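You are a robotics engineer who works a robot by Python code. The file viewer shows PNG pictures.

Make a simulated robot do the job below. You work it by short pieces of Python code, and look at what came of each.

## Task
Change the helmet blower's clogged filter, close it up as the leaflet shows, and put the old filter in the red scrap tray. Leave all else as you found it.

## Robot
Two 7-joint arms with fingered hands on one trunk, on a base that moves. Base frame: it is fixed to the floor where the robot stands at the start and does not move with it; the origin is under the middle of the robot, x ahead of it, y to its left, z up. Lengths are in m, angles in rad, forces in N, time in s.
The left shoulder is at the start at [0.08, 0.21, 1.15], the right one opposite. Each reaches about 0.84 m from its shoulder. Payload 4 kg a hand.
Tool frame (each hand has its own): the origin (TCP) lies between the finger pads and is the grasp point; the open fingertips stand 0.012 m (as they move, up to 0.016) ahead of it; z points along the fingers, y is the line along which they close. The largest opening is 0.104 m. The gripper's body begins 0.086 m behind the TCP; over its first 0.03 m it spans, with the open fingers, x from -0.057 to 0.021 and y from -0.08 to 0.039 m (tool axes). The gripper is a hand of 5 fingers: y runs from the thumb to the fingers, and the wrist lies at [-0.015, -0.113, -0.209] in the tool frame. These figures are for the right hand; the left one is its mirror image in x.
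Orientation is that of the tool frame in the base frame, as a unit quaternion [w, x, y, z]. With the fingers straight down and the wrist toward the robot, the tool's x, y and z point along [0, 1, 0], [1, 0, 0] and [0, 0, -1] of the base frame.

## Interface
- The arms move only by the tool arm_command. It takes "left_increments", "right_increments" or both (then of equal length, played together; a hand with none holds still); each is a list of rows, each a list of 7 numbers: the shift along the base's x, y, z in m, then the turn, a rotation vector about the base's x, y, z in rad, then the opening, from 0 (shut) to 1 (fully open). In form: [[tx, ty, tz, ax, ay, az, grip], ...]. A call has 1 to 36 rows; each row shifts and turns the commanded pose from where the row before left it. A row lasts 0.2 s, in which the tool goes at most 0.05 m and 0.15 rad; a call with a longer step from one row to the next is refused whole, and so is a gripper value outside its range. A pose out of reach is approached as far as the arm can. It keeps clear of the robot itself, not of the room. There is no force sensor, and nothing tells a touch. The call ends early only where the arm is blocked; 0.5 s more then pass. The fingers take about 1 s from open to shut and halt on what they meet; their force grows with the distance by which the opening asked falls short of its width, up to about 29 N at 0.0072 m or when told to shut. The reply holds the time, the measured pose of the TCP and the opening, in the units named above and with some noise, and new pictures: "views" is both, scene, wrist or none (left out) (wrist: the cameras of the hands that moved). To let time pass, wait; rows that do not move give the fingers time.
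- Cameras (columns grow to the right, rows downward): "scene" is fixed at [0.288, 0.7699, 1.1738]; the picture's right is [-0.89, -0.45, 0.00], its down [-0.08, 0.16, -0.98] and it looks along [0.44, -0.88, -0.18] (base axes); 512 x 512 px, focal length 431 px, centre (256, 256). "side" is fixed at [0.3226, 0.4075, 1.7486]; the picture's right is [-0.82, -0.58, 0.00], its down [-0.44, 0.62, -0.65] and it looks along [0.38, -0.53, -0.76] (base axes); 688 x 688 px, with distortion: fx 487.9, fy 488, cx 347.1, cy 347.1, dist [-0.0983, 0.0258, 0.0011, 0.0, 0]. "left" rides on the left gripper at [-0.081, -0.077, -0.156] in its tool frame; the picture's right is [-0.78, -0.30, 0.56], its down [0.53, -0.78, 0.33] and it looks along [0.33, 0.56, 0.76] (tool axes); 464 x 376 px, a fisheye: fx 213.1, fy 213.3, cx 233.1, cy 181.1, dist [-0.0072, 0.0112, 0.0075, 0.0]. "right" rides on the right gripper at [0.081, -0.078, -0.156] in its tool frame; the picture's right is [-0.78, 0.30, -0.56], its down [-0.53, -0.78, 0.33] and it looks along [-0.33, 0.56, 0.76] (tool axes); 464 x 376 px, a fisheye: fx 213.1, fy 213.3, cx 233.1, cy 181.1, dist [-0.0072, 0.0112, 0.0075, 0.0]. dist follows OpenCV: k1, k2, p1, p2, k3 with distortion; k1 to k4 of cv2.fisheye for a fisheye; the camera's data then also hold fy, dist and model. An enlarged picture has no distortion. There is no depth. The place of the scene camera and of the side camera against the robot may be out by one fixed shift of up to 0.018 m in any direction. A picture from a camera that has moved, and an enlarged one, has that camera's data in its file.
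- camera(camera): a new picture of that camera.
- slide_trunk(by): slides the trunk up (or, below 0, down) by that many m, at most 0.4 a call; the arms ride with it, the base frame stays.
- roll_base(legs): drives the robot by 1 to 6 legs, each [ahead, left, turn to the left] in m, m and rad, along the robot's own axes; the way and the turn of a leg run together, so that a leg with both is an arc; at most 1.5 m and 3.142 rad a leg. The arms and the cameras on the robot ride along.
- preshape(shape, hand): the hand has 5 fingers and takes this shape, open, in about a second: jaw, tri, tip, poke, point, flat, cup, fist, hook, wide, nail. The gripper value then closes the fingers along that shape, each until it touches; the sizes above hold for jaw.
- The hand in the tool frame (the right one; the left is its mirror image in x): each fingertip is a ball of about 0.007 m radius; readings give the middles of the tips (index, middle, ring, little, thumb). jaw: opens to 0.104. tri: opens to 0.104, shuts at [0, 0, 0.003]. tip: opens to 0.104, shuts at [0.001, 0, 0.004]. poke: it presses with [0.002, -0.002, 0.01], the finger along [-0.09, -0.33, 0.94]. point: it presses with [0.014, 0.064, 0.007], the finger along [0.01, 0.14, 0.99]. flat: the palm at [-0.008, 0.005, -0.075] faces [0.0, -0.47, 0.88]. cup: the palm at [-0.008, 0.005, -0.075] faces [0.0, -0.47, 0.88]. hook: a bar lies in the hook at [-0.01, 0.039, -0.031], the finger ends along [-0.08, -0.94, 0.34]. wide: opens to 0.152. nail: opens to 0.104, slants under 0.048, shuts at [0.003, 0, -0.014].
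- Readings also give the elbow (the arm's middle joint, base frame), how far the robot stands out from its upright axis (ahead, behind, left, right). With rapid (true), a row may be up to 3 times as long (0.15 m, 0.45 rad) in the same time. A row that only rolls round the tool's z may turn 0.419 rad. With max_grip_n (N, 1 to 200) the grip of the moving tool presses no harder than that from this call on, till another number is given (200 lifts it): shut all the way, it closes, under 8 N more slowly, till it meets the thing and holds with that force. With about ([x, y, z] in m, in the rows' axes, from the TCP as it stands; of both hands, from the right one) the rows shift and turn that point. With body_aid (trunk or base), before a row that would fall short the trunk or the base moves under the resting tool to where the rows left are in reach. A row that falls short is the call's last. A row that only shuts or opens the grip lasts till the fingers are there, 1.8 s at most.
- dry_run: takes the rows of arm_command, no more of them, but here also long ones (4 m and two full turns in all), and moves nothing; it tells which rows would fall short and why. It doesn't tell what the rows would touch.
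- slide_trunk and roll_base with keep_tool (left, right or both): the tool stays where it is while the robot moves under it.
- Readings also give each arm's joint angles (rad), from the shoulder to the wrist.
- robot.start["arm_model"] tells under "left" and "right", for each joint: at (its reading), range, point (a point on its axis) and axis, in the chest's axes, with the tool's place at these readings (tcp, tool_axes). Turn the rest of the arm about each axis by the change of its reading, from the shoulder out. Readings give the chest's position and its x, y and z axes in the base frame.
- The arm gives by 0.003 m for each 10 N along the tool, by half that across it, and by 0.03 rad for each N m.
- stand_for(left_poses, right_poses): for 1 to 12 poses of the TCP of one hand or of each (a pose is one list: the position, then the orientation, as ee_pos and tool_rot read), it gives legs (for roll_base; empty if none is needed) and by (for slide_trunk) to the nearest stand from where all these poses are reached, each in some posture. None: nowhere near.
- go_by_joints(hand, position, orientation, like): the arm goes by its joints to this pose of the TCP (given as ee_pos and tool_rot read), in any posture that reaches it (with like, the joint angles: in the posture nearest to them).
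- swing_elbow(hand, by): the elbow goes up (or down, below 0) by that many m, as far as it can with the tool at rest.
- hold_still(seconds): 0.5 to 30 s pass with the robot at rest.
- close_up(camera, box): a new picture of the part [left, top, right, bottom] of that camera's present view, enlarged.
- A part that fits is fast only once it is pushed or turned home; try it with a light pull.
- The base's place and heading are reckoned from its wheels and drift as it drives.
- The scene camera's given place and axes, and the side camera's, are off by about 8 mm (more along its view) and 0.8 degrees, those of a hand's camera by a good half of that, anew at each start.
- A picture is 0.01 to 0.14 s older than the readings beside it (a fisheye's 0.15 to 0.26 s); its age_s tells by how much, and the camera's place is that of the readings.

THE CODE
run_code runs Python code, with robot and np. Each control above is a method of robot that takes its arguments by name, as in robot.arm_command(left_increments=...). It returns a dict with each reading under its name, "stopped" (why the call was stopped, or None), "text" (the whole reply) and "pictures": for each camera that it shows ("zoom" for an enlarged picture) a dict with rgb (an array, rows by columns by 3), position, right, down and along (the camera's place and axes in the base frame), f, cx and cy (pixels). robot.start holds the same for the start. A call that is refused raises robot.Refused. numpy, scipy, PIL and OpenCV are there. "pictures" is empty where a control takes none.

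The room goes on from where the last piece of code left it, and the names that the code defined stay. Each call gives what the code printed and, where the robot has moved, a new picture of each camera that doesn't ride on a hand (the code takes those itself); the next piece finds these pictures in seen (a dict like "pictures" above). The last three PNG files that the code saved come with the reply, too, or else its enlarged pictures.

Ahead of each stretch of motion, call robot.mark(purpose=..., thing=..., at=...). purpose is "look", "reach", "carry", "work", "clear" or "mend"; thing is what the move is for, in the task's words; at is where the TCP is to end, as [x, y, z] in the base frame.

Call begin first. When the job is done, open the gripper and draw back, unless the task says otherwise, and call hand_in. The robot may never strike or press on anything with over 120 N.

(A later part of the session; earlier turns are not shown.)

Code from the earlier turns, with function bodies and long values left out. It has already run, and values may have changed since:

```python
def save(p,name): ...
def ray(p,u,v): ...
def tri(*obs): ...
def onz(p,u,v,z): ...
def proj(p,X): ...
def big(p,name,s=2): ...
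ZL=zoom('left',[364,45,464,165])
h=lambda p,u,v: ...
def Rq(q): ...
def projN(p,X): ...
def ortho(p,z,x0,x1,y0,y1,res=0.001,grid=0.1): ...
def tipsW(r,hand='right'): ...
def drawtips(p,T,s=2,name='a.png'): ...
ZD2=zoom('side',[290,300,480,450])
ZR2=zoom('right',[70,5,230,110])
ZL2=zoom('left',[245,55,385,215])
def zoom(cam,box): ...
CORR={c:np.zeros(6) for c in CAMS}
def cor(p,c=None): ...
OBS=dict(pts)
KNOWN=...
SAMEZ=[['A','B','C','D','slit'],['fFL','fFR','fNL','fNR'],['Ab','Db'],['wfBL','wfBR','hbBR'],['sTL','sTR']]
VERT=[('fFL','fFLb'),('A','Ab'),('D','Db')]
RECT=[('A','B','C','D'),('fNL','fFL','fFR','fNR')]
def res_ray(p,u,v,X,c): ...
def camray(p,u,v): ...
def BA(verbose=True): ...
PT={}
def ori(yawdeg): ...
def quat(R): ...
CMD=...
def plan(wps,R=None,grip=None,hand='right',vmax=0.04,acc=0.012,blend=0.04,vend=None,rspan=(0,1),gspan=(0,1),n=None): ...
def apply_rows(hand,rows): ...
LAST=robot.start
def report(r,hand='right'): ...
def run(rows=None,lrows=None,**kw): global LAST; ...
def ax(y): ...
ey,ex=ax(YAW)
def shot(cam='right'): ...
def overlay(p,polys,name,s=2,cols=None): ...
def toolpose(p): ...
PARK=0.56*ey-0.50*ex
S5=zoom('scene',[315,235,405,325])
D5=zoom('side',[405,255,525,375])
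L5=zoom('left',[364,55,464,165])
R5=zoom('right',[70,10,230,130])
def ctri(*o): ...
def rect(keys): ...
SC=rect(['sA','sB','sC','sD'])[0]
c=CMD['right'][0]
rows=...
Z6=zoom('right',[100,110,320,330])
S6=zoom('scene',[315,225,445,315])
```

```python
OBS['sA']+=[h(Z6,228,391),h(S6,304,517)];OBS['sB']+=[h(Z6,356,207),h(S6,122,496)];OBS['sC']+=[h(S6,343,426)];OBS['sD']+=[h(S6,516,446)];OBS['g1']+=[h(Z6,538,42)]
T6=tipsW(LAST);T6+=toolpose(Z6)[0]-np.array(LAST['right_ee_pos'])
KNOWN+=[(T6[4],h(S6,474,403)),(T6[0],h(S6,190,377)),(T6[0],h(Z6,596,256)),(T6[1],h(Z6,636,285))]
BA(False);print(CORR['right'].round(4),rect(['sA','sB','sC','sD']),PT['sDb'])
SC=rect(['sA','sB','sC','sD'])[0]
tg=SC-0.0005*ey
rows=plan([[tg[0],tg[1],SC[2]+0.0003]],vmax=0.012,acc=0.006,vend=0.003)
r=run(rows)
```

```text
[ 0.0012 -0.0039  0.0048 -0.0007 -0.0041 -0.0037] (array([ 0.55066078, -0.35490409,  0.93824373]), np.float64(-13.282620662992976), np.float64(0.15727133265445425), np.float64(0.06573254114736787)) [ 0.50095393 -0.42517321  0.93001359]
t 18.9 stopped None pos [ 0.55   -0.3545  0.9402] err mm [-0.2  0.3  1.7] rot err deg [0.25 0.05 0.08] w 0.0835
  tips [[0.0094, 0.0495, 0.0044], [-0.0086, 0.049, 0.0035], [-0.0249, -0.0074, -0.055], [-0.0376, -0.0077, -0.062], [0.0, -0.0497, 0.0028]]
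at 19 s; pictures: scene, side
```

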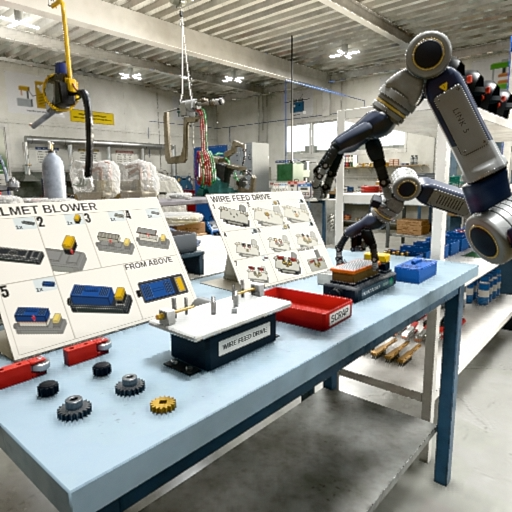

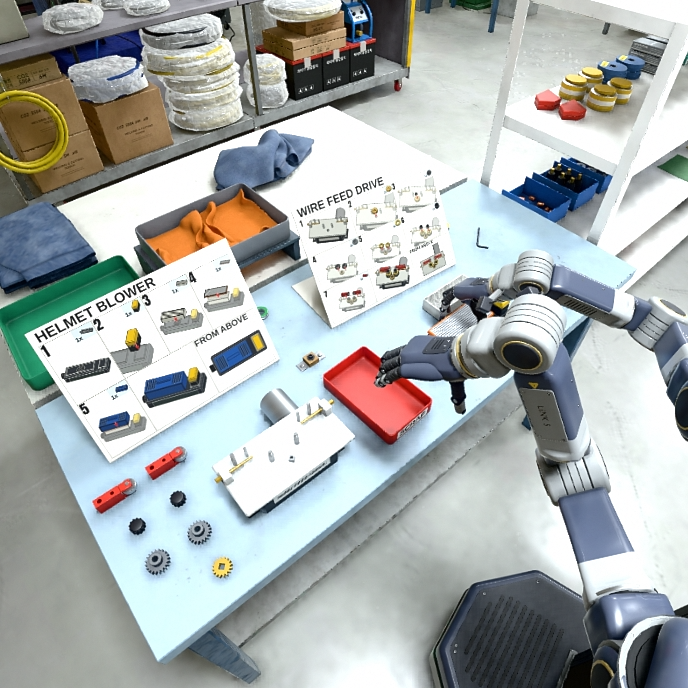

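```python
Z7=zoom('right',[100,110,320,330]);print(toolpose(Z7)[0]);overlay(Z7,[[PT[k] for k in ('sA','sB','sC','sD')]],'a.png',cols=[(0,0,255)])
S7=zoom('scene',[318,232,398,312]);big(S7,'b.png')
```

```text
[ 0.55159508 -0.35436625  0.93993206]
at 19 s; pictures: a.png, b.png
```

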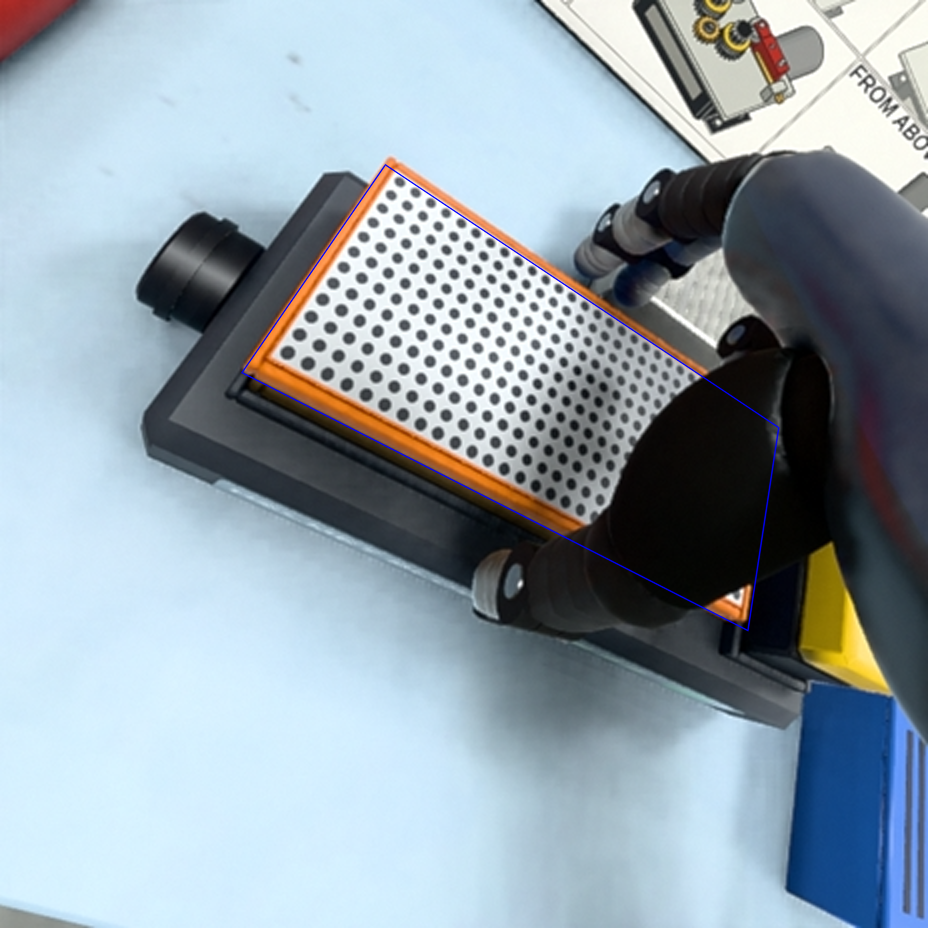

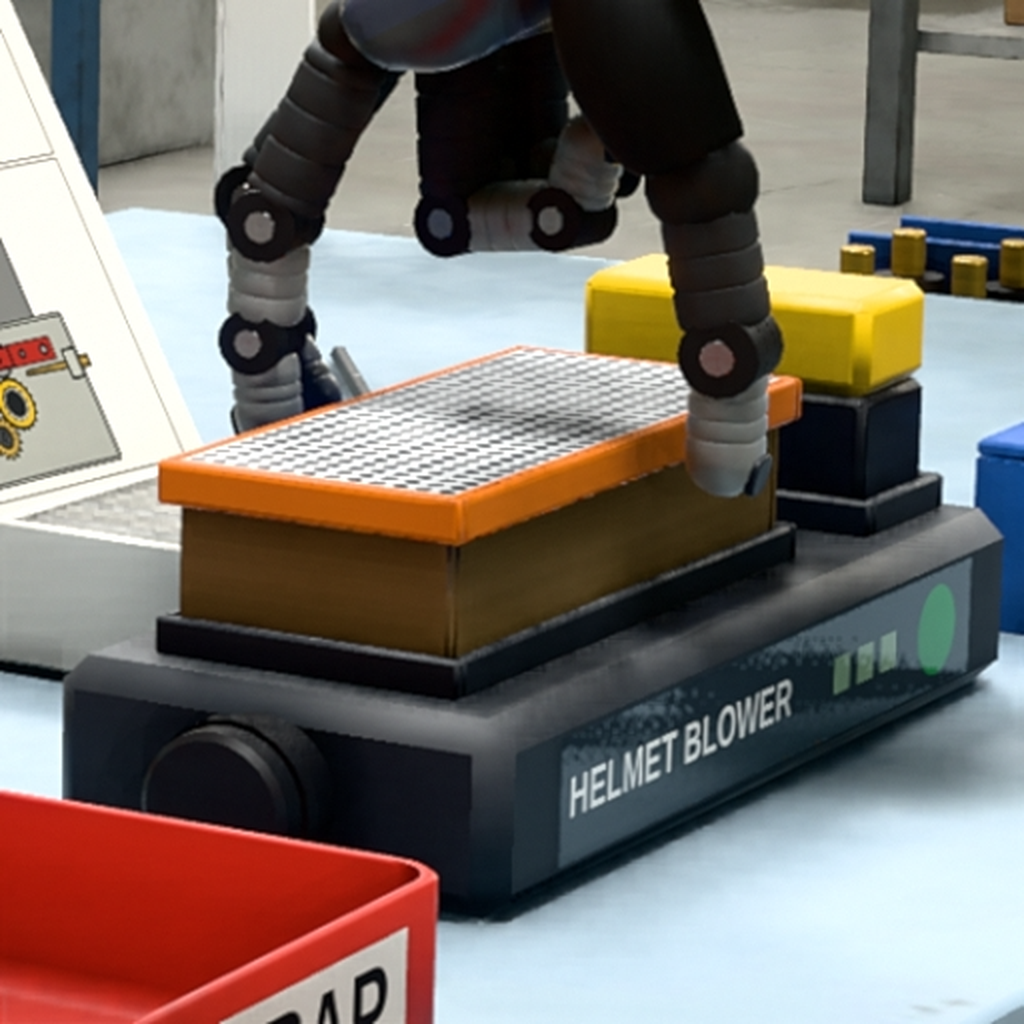

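```python
r=run([[0,0,0,0,0,0,0.0]],max_grip_n=12)
Z8=zoom('right',[100,110,320,330]);print(toolpose(Z8)[0])
robot.mark(purpose='work',thing='filter screen',at=[float(SC[0]),float(SC[1]),0.955])
r=run([[0,0,dz,0,0,0,0.0] for dz in (0.002,0.003,0.004,0.004,0.003)])
```

```text
t 20.6 stopped None pos [ 0.5505 -0.354   0.9402] err mm [0.3 0.8 1.7] rot err deg [0.25 0.05 0.08] w 0.0625
  tips [[0.0086, 0.0373, 0.0048], [-0.0084, 0.0377, 0.0039], [-0.0247, -0.0069, -0.0614], [-0.0358, -0.008, -0.0655], [0.0, -0.0393, 0.0037]]
[ 0.55215592 -0.35392243  0.93992803]
t 22.0 stopped None pos [ 0.5493 -0.3548  0.9563] err mm [-0.9 -0.   1.8] rot err deg [0.25 0.05 0.08] w 0.0615
  tips [[0.0086, 0.0373, 0.0048], [-0.0084, 0.0377, 0.0039], [-0.0244, -0.0033, -0.0662], [-0.0368, -0.006, -0.0692], [0.0, -0.0393, 0.0037]]
at 22 s; pictures: scene, side, 066_zoom.png
```

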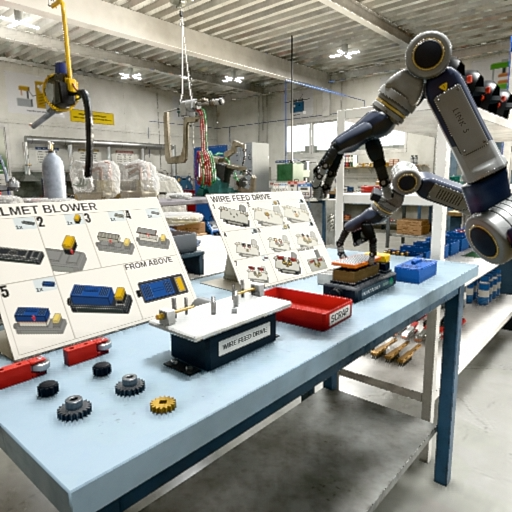

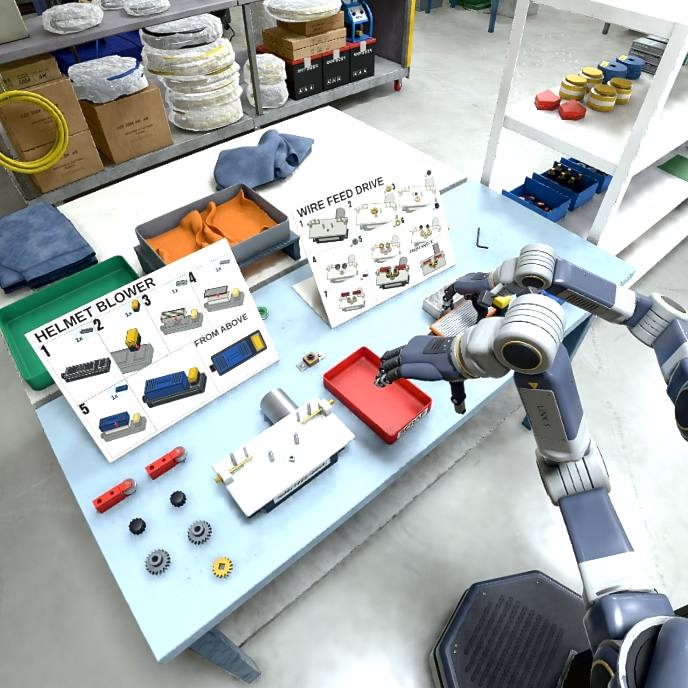

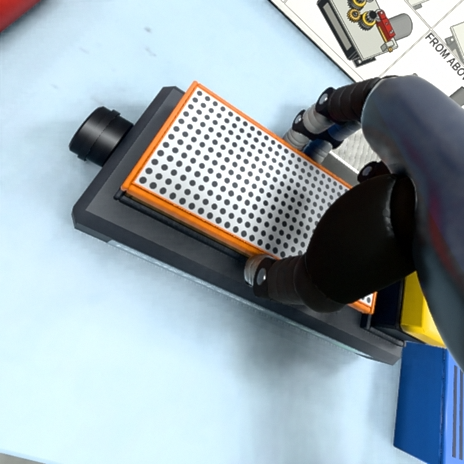

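```python
Z9=zoom('right',[100,110,320,330]);print(toolpose(Z9)[0]);big(Z9,'a.png')
S9=zoom('scene',[318,232,398,312]);big(S9,'b.png')
```

```text
[ 0.54991615 -0.35470819  0.9549811 ]
at 22 s; pictures: a.png, b.png
```

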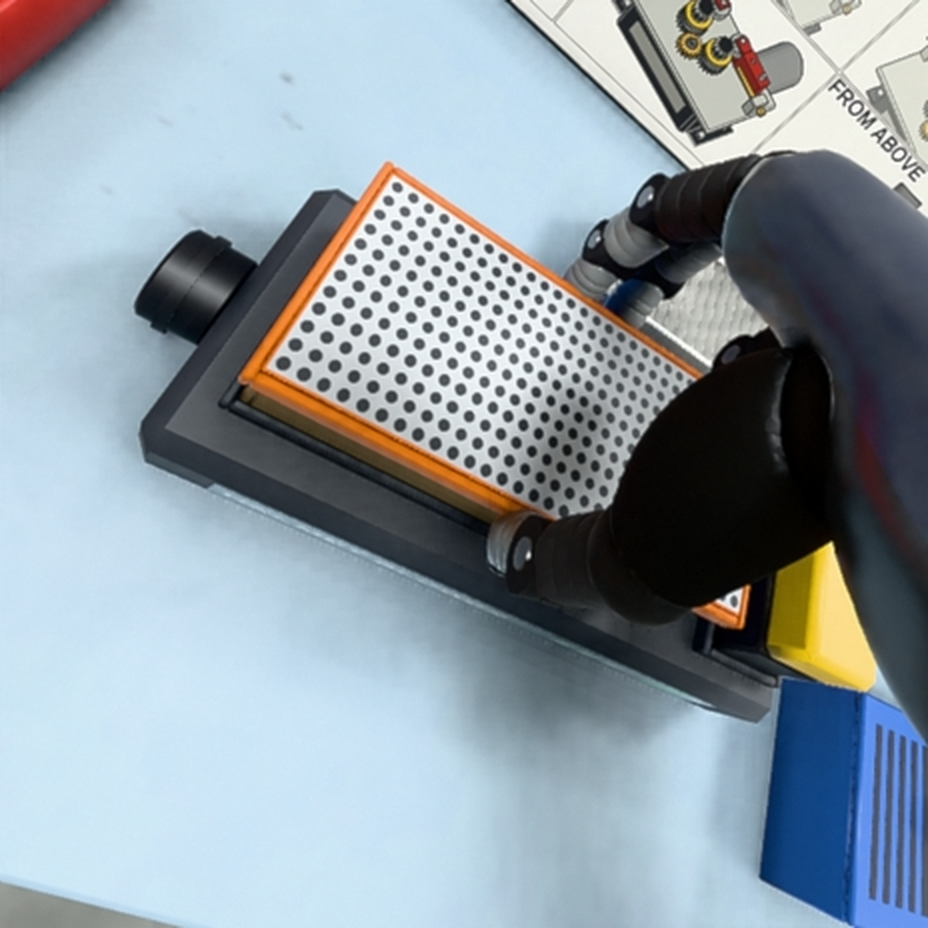

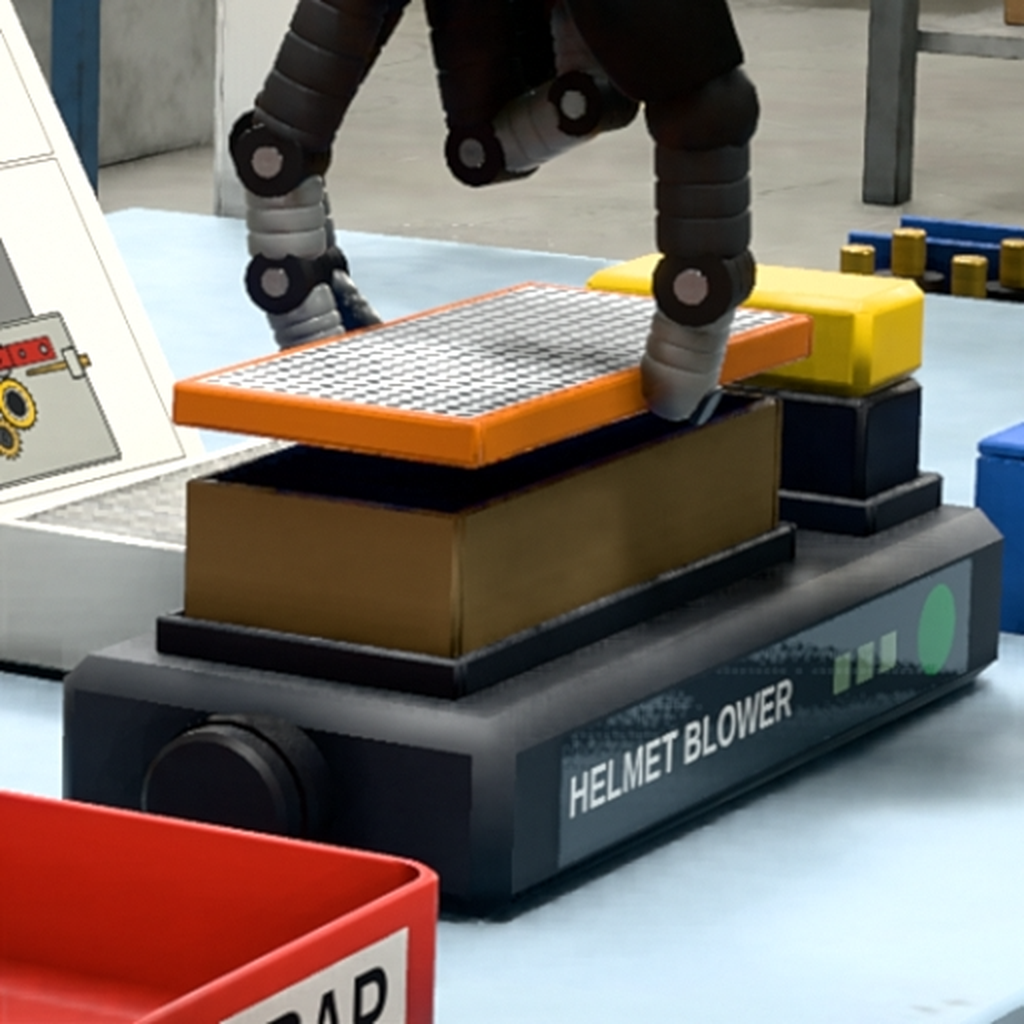

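```python
SP=0.752*ey-0.133*ex;print(SP)
robot.mark(purpose='carry',thing='filter screen',at=[float(SP[0]),float(SP[1]),0.871])
c=CMD['right'][0]
rows=plan([[c[0],c[1],0.985],[SP[0],SP[1],0.98],[SP[0],SP[1],0.8708]],vmax=0.035,acc=0.008,vend=0.004,blend=0.04)
print(len(rows))
r=run(rows)
```

```text
[ 0.70070499 -0.30365362  0.        ]
15
t 25.3 stopped None pos [ 0.6987 -0.3037  0.8737] err mm [-2.  -0.   2.9] rot err deg [0.34 0.12 0.08] w 0.0617
  tips [[0.0086, 0.0373, 0.0048], [-0.0084, 0.0377, 0.0039], [-0.0244, -0.0033, -0.0662], [-0.0368, -0.006, -0.0692], [0.0, -0.0393, 0.0037]]
at 25 s; pictures: scene, side
```

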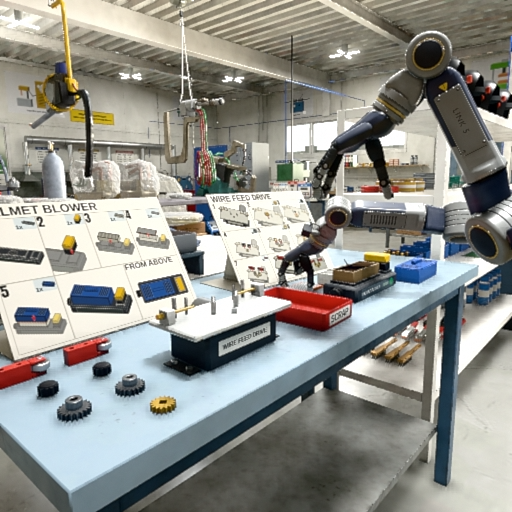

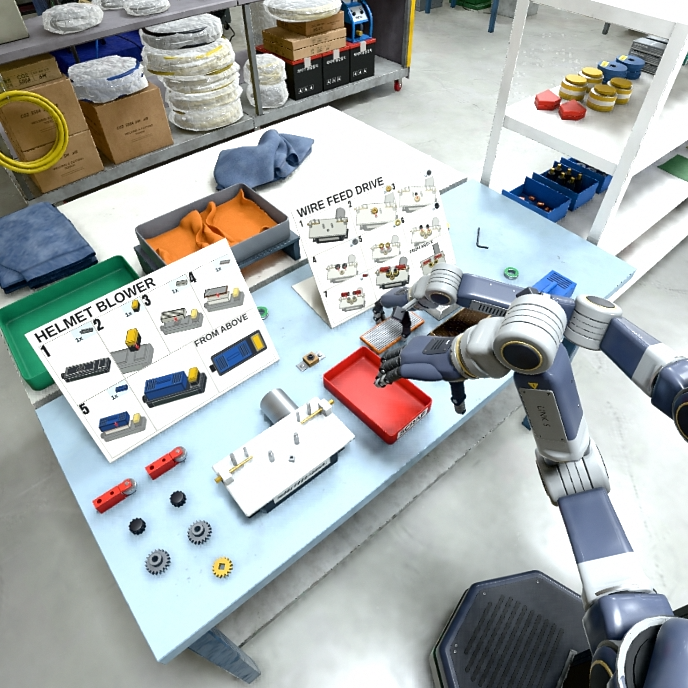

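```python
Z10=zoom('right',[100,110,320,330]);print(toolpose(Z10)[0]);big(Z10,'a.png')
S10=zoom('scene',[275,235,395,315]);big(S10,'b.png')
L10=zoom('left',[320,55,464,165]);big(L10,'c.png')
```

```text
[ 0.69994952 -0.30304617  0.87255308]
at 25 s; pictures: a.png, b.png, c.png
```

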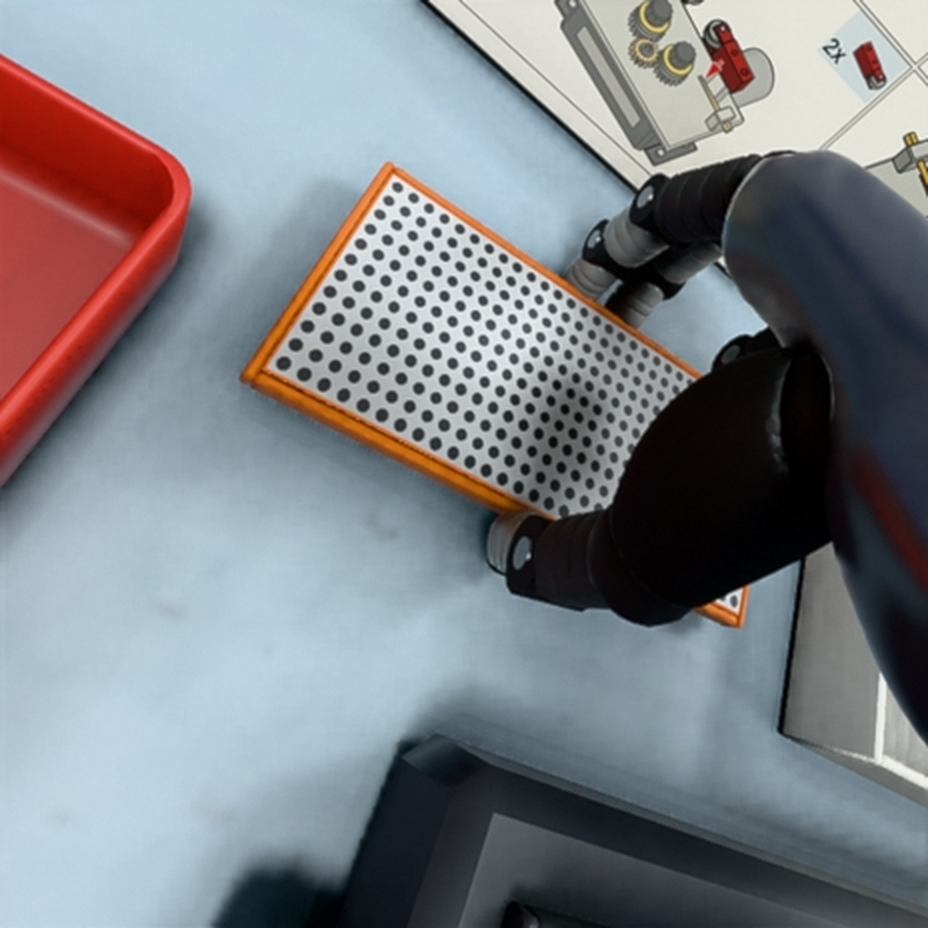

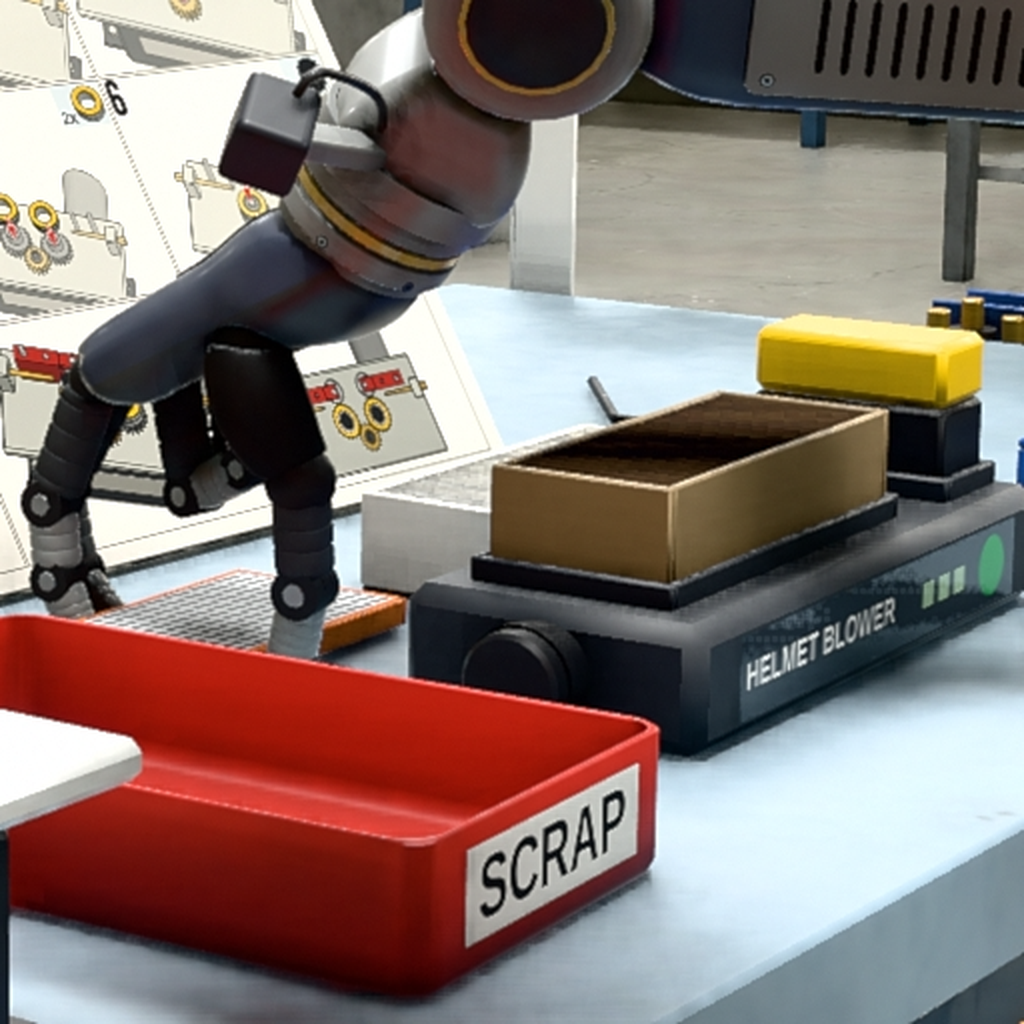

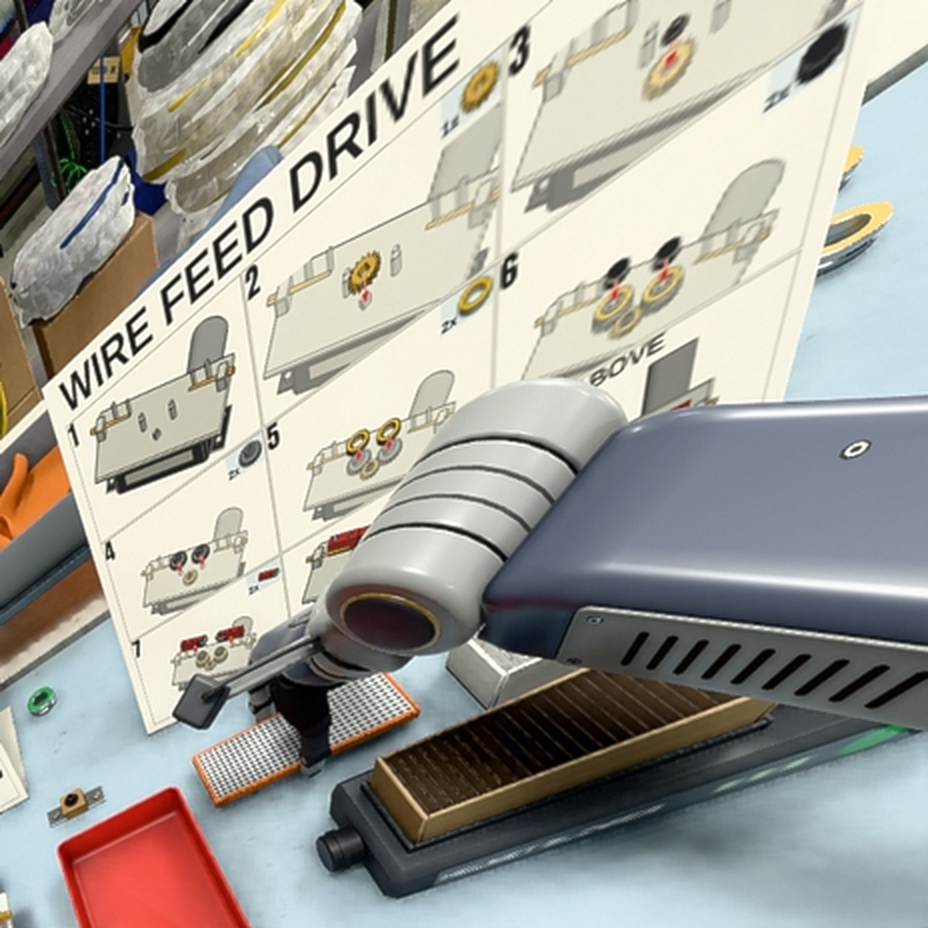

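```python
for p,pp in ((ZD2,[(240,690),(528,481),(1024,872),(722,1122)]),(ZL2,[(171,525),(405,401),(594,760),(280,865)]),(ZR2,[(548,464),(694,622),(435,716),(217,508)])):
    Q=np.array([onz(cor(p),u/2,v/2,0.90) for u,v in pp]);print(Q[:,:2].tolist(),Q.mean(0))
robot.mark(purpose='clear',thing='filter screen',at=[float(SP[0]),float(SP[1]),0.97])
r=run([[0,0,-0.0008,0,0,0,0.0],[0,0,0,0,0,0,0.76]])
OF=SC-0.001*ey;OF[2]=0.9355
robot.mark(purpose='reach',thing='old filter',at=[float(OF[0]),float(OF[1]),0.927])
c=CMD['right'][0]
rows=plan([[c[0],c[1],0.995],[OF[0],OF[1],0.995],[OF[0],OF[1],0.962]],grip=0.76,vmax=0.04,acc=0.01,vend=0.006,blend=0.04)
r=run(rows)
```

```text
[[0.7377, -0.0758], [0.712, -0.1943], [0.511, -0.1519], [0.5396, -0.032]] [ 0.625075 -0.1135    0.9     ]
[[0.733, -0.0737], [0.7089, -0.1969], [0.5121, -0.1567], [0.5359, -0.0341]] [ 0.622475 -0.11535   0.9     ]
[[0.7346, -0.0756], [0.7078, -0.1983], [0.5104, -0.1572], [0.5374, -0.0347]] [ 0.62255 -0.11645  0.9    ]
t 27.0 stopped None pos [ 0.6996 -0.3038  0.8728] err mm [-1.1 -0.1  2.8] rot err deg [0.25 0.05 0.08] w 0.0797
  tips [[0.0092, 0.0475, 0.0047], [-0.0079, 0.0464, 0.0038], [-0.0244, -0.0056, -0.0567], [-0.0372, -0.0078, -0.0634], [-0.0001, -0.0471, 0.0029]]
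t 29.9 stopped None pos [ 0.5479 -0.3534  0.9631] err mm [-1.8  1.3  1.1] rot err deg [0.34 0.12 0.08] w 0.0797
  tips [[0.0092, 0.0475, 0.0047], [-0.0079, 0.0464, 0.0038], [-0.0252, -0.0067, -0.0558], [-0.0373, -0.008, -0.0621], [-0.0001, -0.0471, 0.0029]]
at 30 s; pictures: scene, side
```

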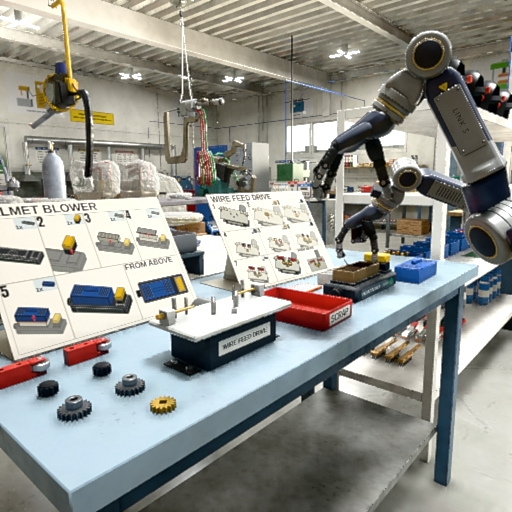

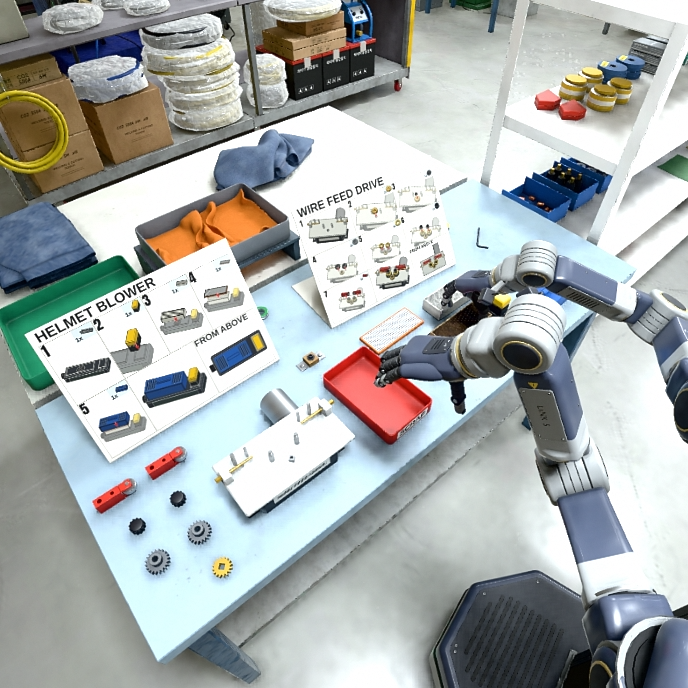

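```python
def box(c,yaw,L,W,z):
    a,b=ax(yaw);c=np.array([c[0],c[1],z])
    return [c-a*W/2+b*L/2,c+a*W/2+b*L/2,c+a*W/2-b*L/2,c-a*W/2-b*L/2]
Z11=zoom('right',[100,110,320,330]);print(toolpose(Z11)[0]);overlay(Z11,[box(OF,-13.3,0.148,0.060,0.9355)],'a.png',cols=[(0,255,0)])
S11=zoom('scene',[318,232,398,312]);overlay(S11,[box(OF,-13.3,0.148,0.060,0.9355)],'b.png',cols=[(0,255,0)])
D11=zoom('side',[350,260,500,380]);big(D11,'c.png')
```

```text
[ 0.54957288 -0.35195335  0.96435328]
at 30 s; pictures: a.png, b.png, c.png
```

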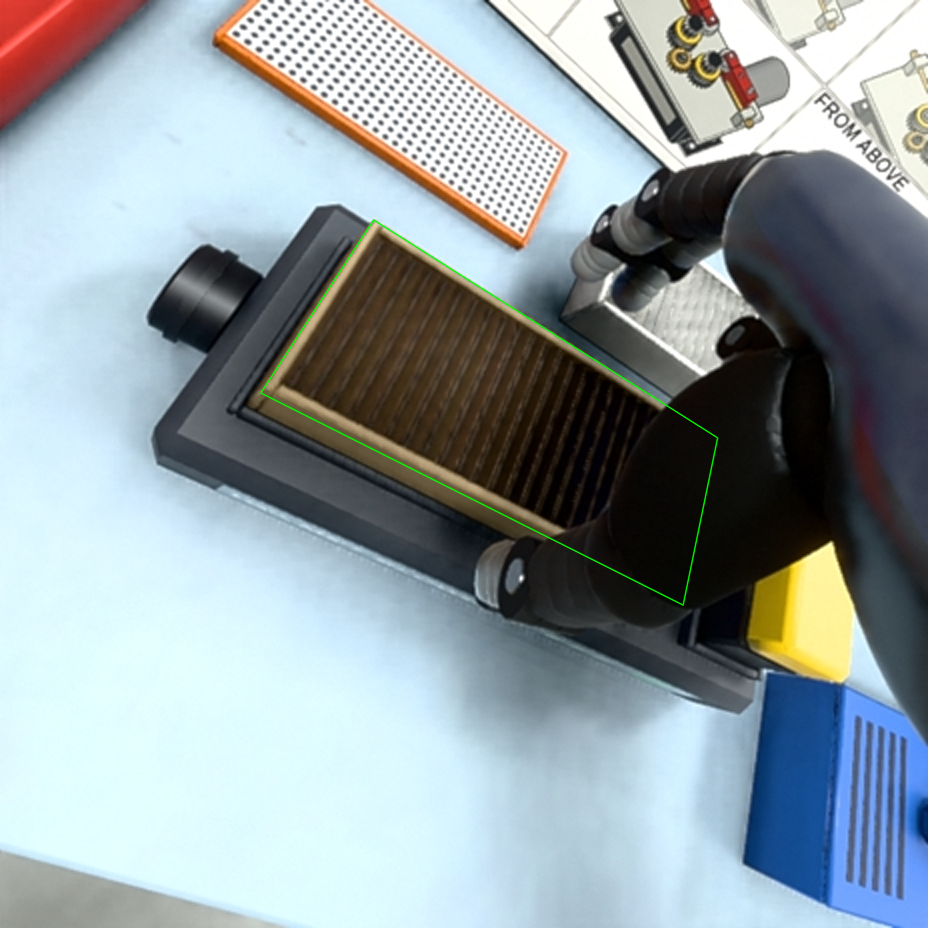

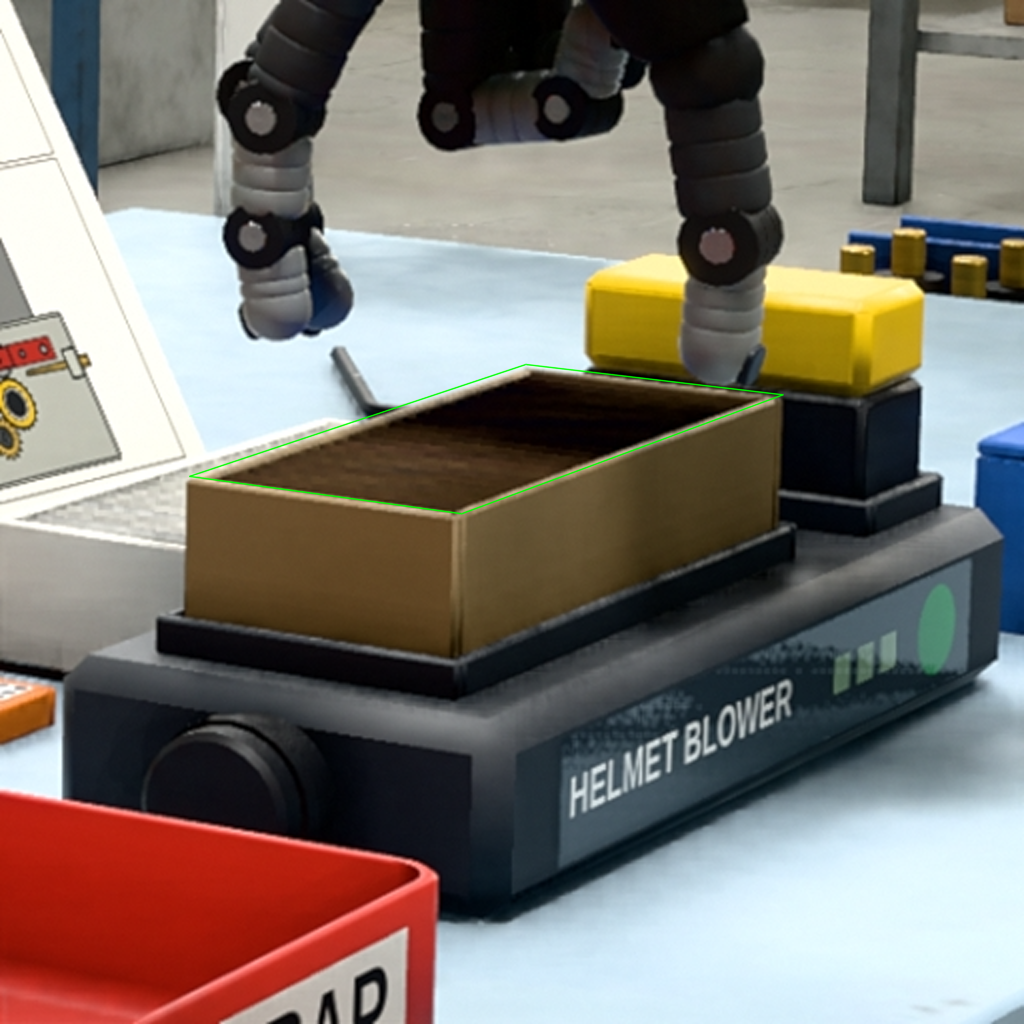

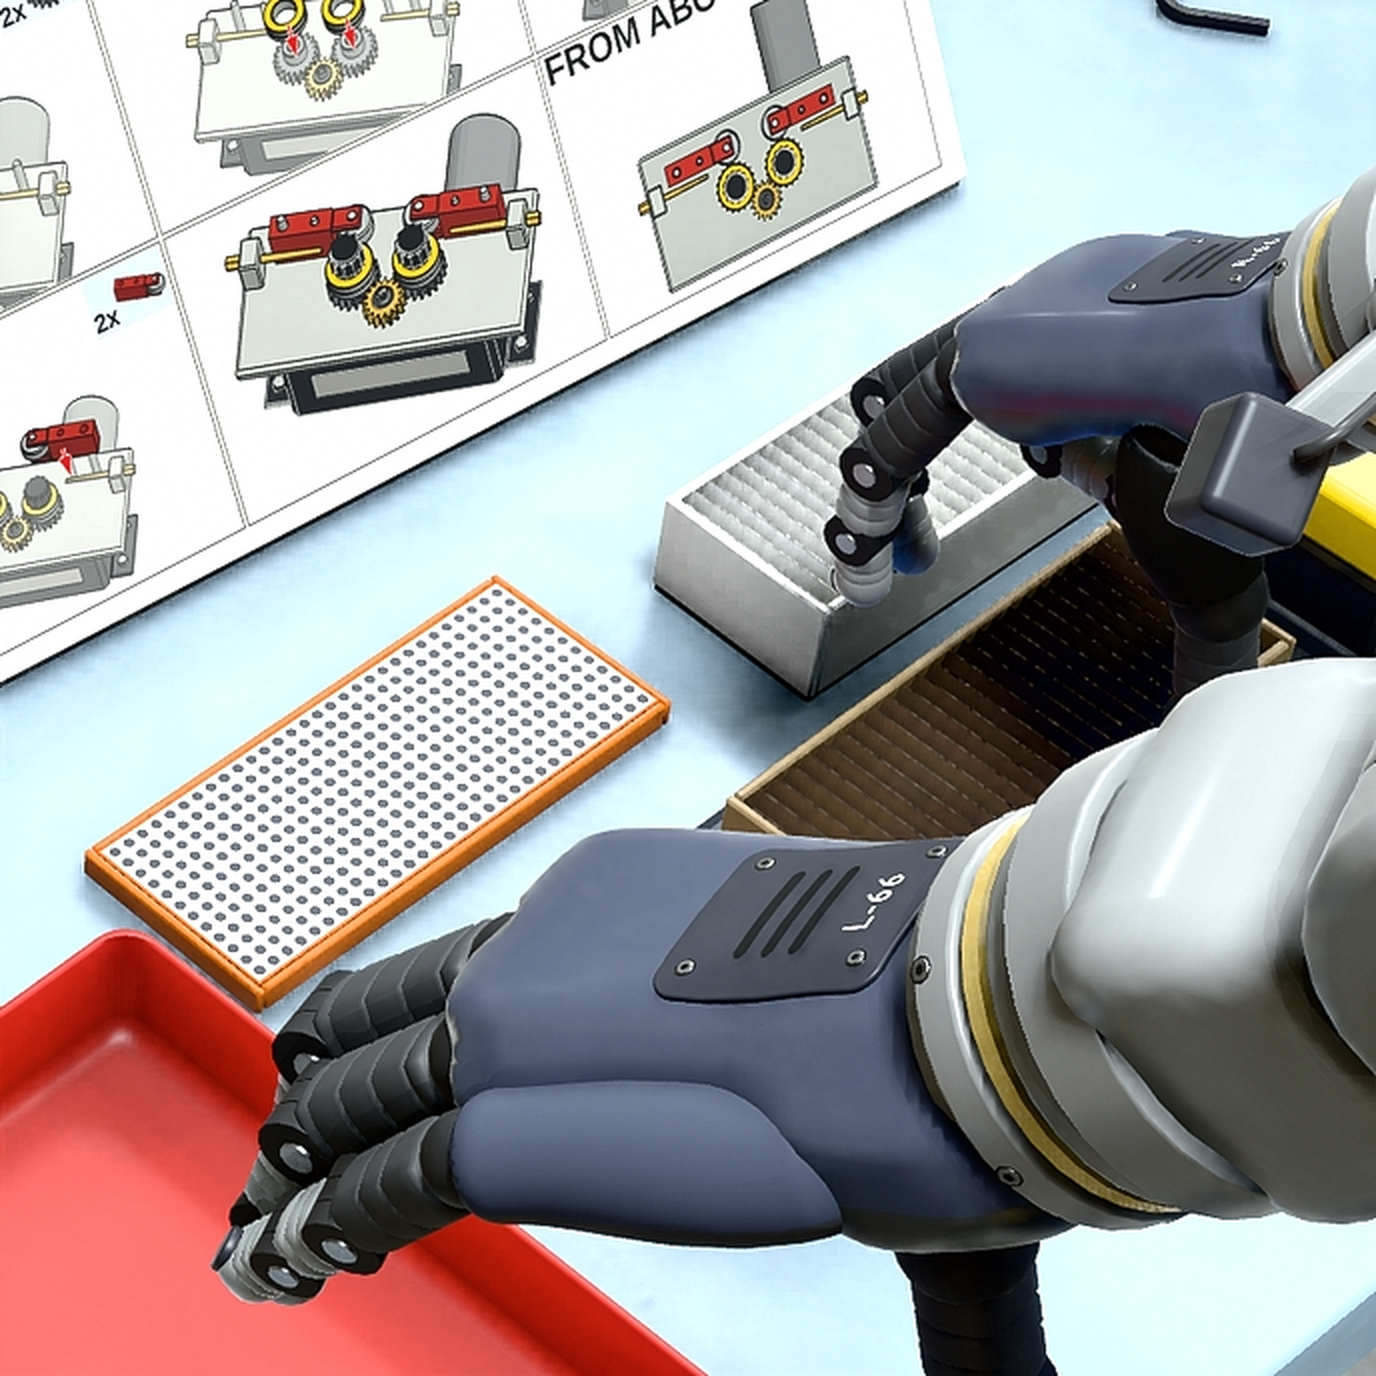

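```python
rows=plan([[OF[0],OF[1],0.9262]],vmax=0.014,acc=0.006,vend=0.004)
r=run(rows)
r=run([[0,0,0,0,0,0,0.0]],max_grip_n=16)
robot.mark(purpose='work',thing='old filter',at=[float(OF[0]),float(OF[1]),0.943])
```

```text
t 31.5 stopped None pos [ 0.5479 -0.3544  0.9281] err mm [-1.8  0.3  1.9] rot err deg [0.25 0.05 0.08] w 0.0797
  tips [[0.0092, 0.0475, 0.0047], [-0.0079, 0.0464, 0.0038], [-0.0252, -0.0067, -0.0558], [-0.0373, -0.008, -0.0621], [-0.0001, -0.0471, 0.0029]]
t 33.2 stopped None pos [ 0.548  -0.3546  0.9281] err mm [-1.7  0.1  1.9] rot err deg [0.25 0.05 0.08] w 0.0552
  tips [[0.0086, 0.0359, 0.0038], [-0.0079, 0.037, 0.0042], [-0.0254, -0.0077, -0.0586], [-0.0358, -0.0079, -0.0638], [0.0005, -0.0321, 0.0022]]
at 33 s; pictures: scene, side
```

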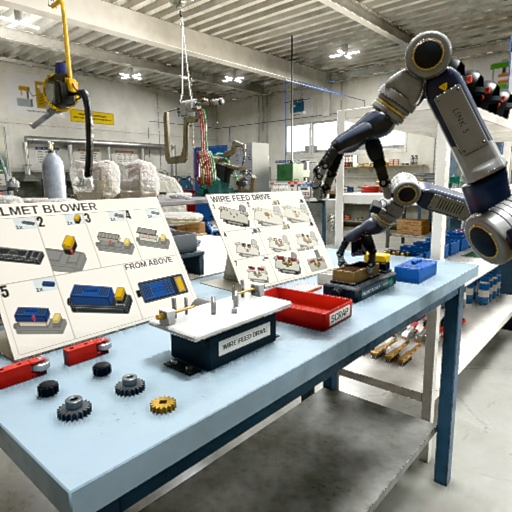

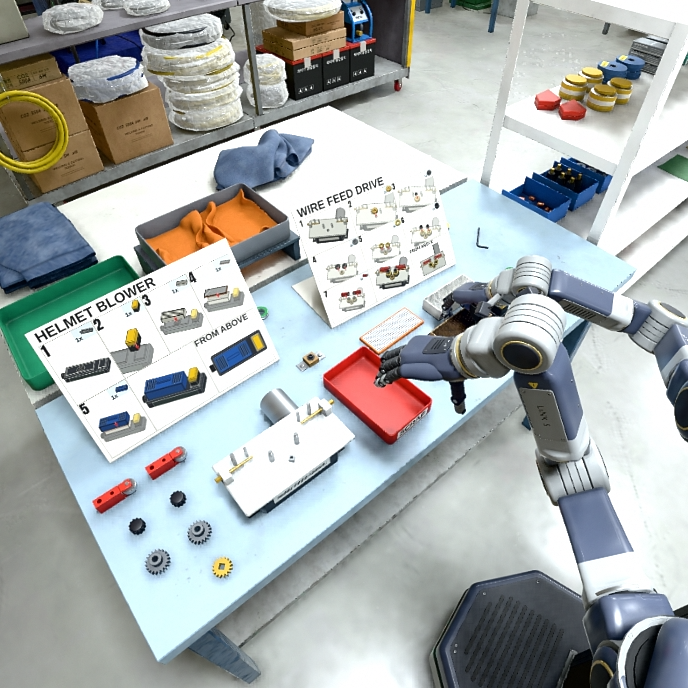

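```python
Z12=zoom('right',[100,110,320,330]);print(toolpose(Z12)[0]);overlay(Z12,[box(OF,-13.3,0.148,0.060,0.9355)],'a.png',cols=[(0,255,0)])
r=run([[0,0,dz,0,0,0,0.0] for dz in (0.002,0.004,0.005,0.004,0.002)])
S13=zoom('scene',[318,232,398,312]);big(S13,'b.png')
TRAY=np.array([0.6225,-0.116,0.0])
c=CMD['right'][0]
rowsT=plan([[c[0],c[1],1.005],[TRAY[0],TRAY[1],0.995],[TRAY[0],TRAY[1],0.8905]],R=ori(78.3),rspan=(0.1,0.8),vmax=0.035,acc=0.008,vend=0.005,blend=0.04)
print(len(rowsT));print(robot.dry_run(right_increments=rowsT)['text'])
```

```text
[ 0.5497994  -0.35576172  0.92668348]
t 34.5 stopped None pos [ 0.5504 -0.3537  0.9441] err mm [0.7 1.  0.9] rot err deg [0.34 0.12 0.08] w 0.0538
  tips [[0.0086, 0.0359, 0.0038], [-0.0088, 0.036, 0.004], [-0.0259, -0.0042, -0.0662], [-0.037, -0.0048, -0.0712], [0.0005, -0.0321, 0.0022]]
22
every row is in reach
right fingertips at the last pose, as now bent (base frame): [[0.62, -0.078, 0.888], [0.638, -0.082, 0.888], [0.645, -0.124, 0.958], [0.657, -0.128, 0.963], [0.615, -0.147, 0.889]]
at 35 s; pictures: scene, side, a.png, b.png
```

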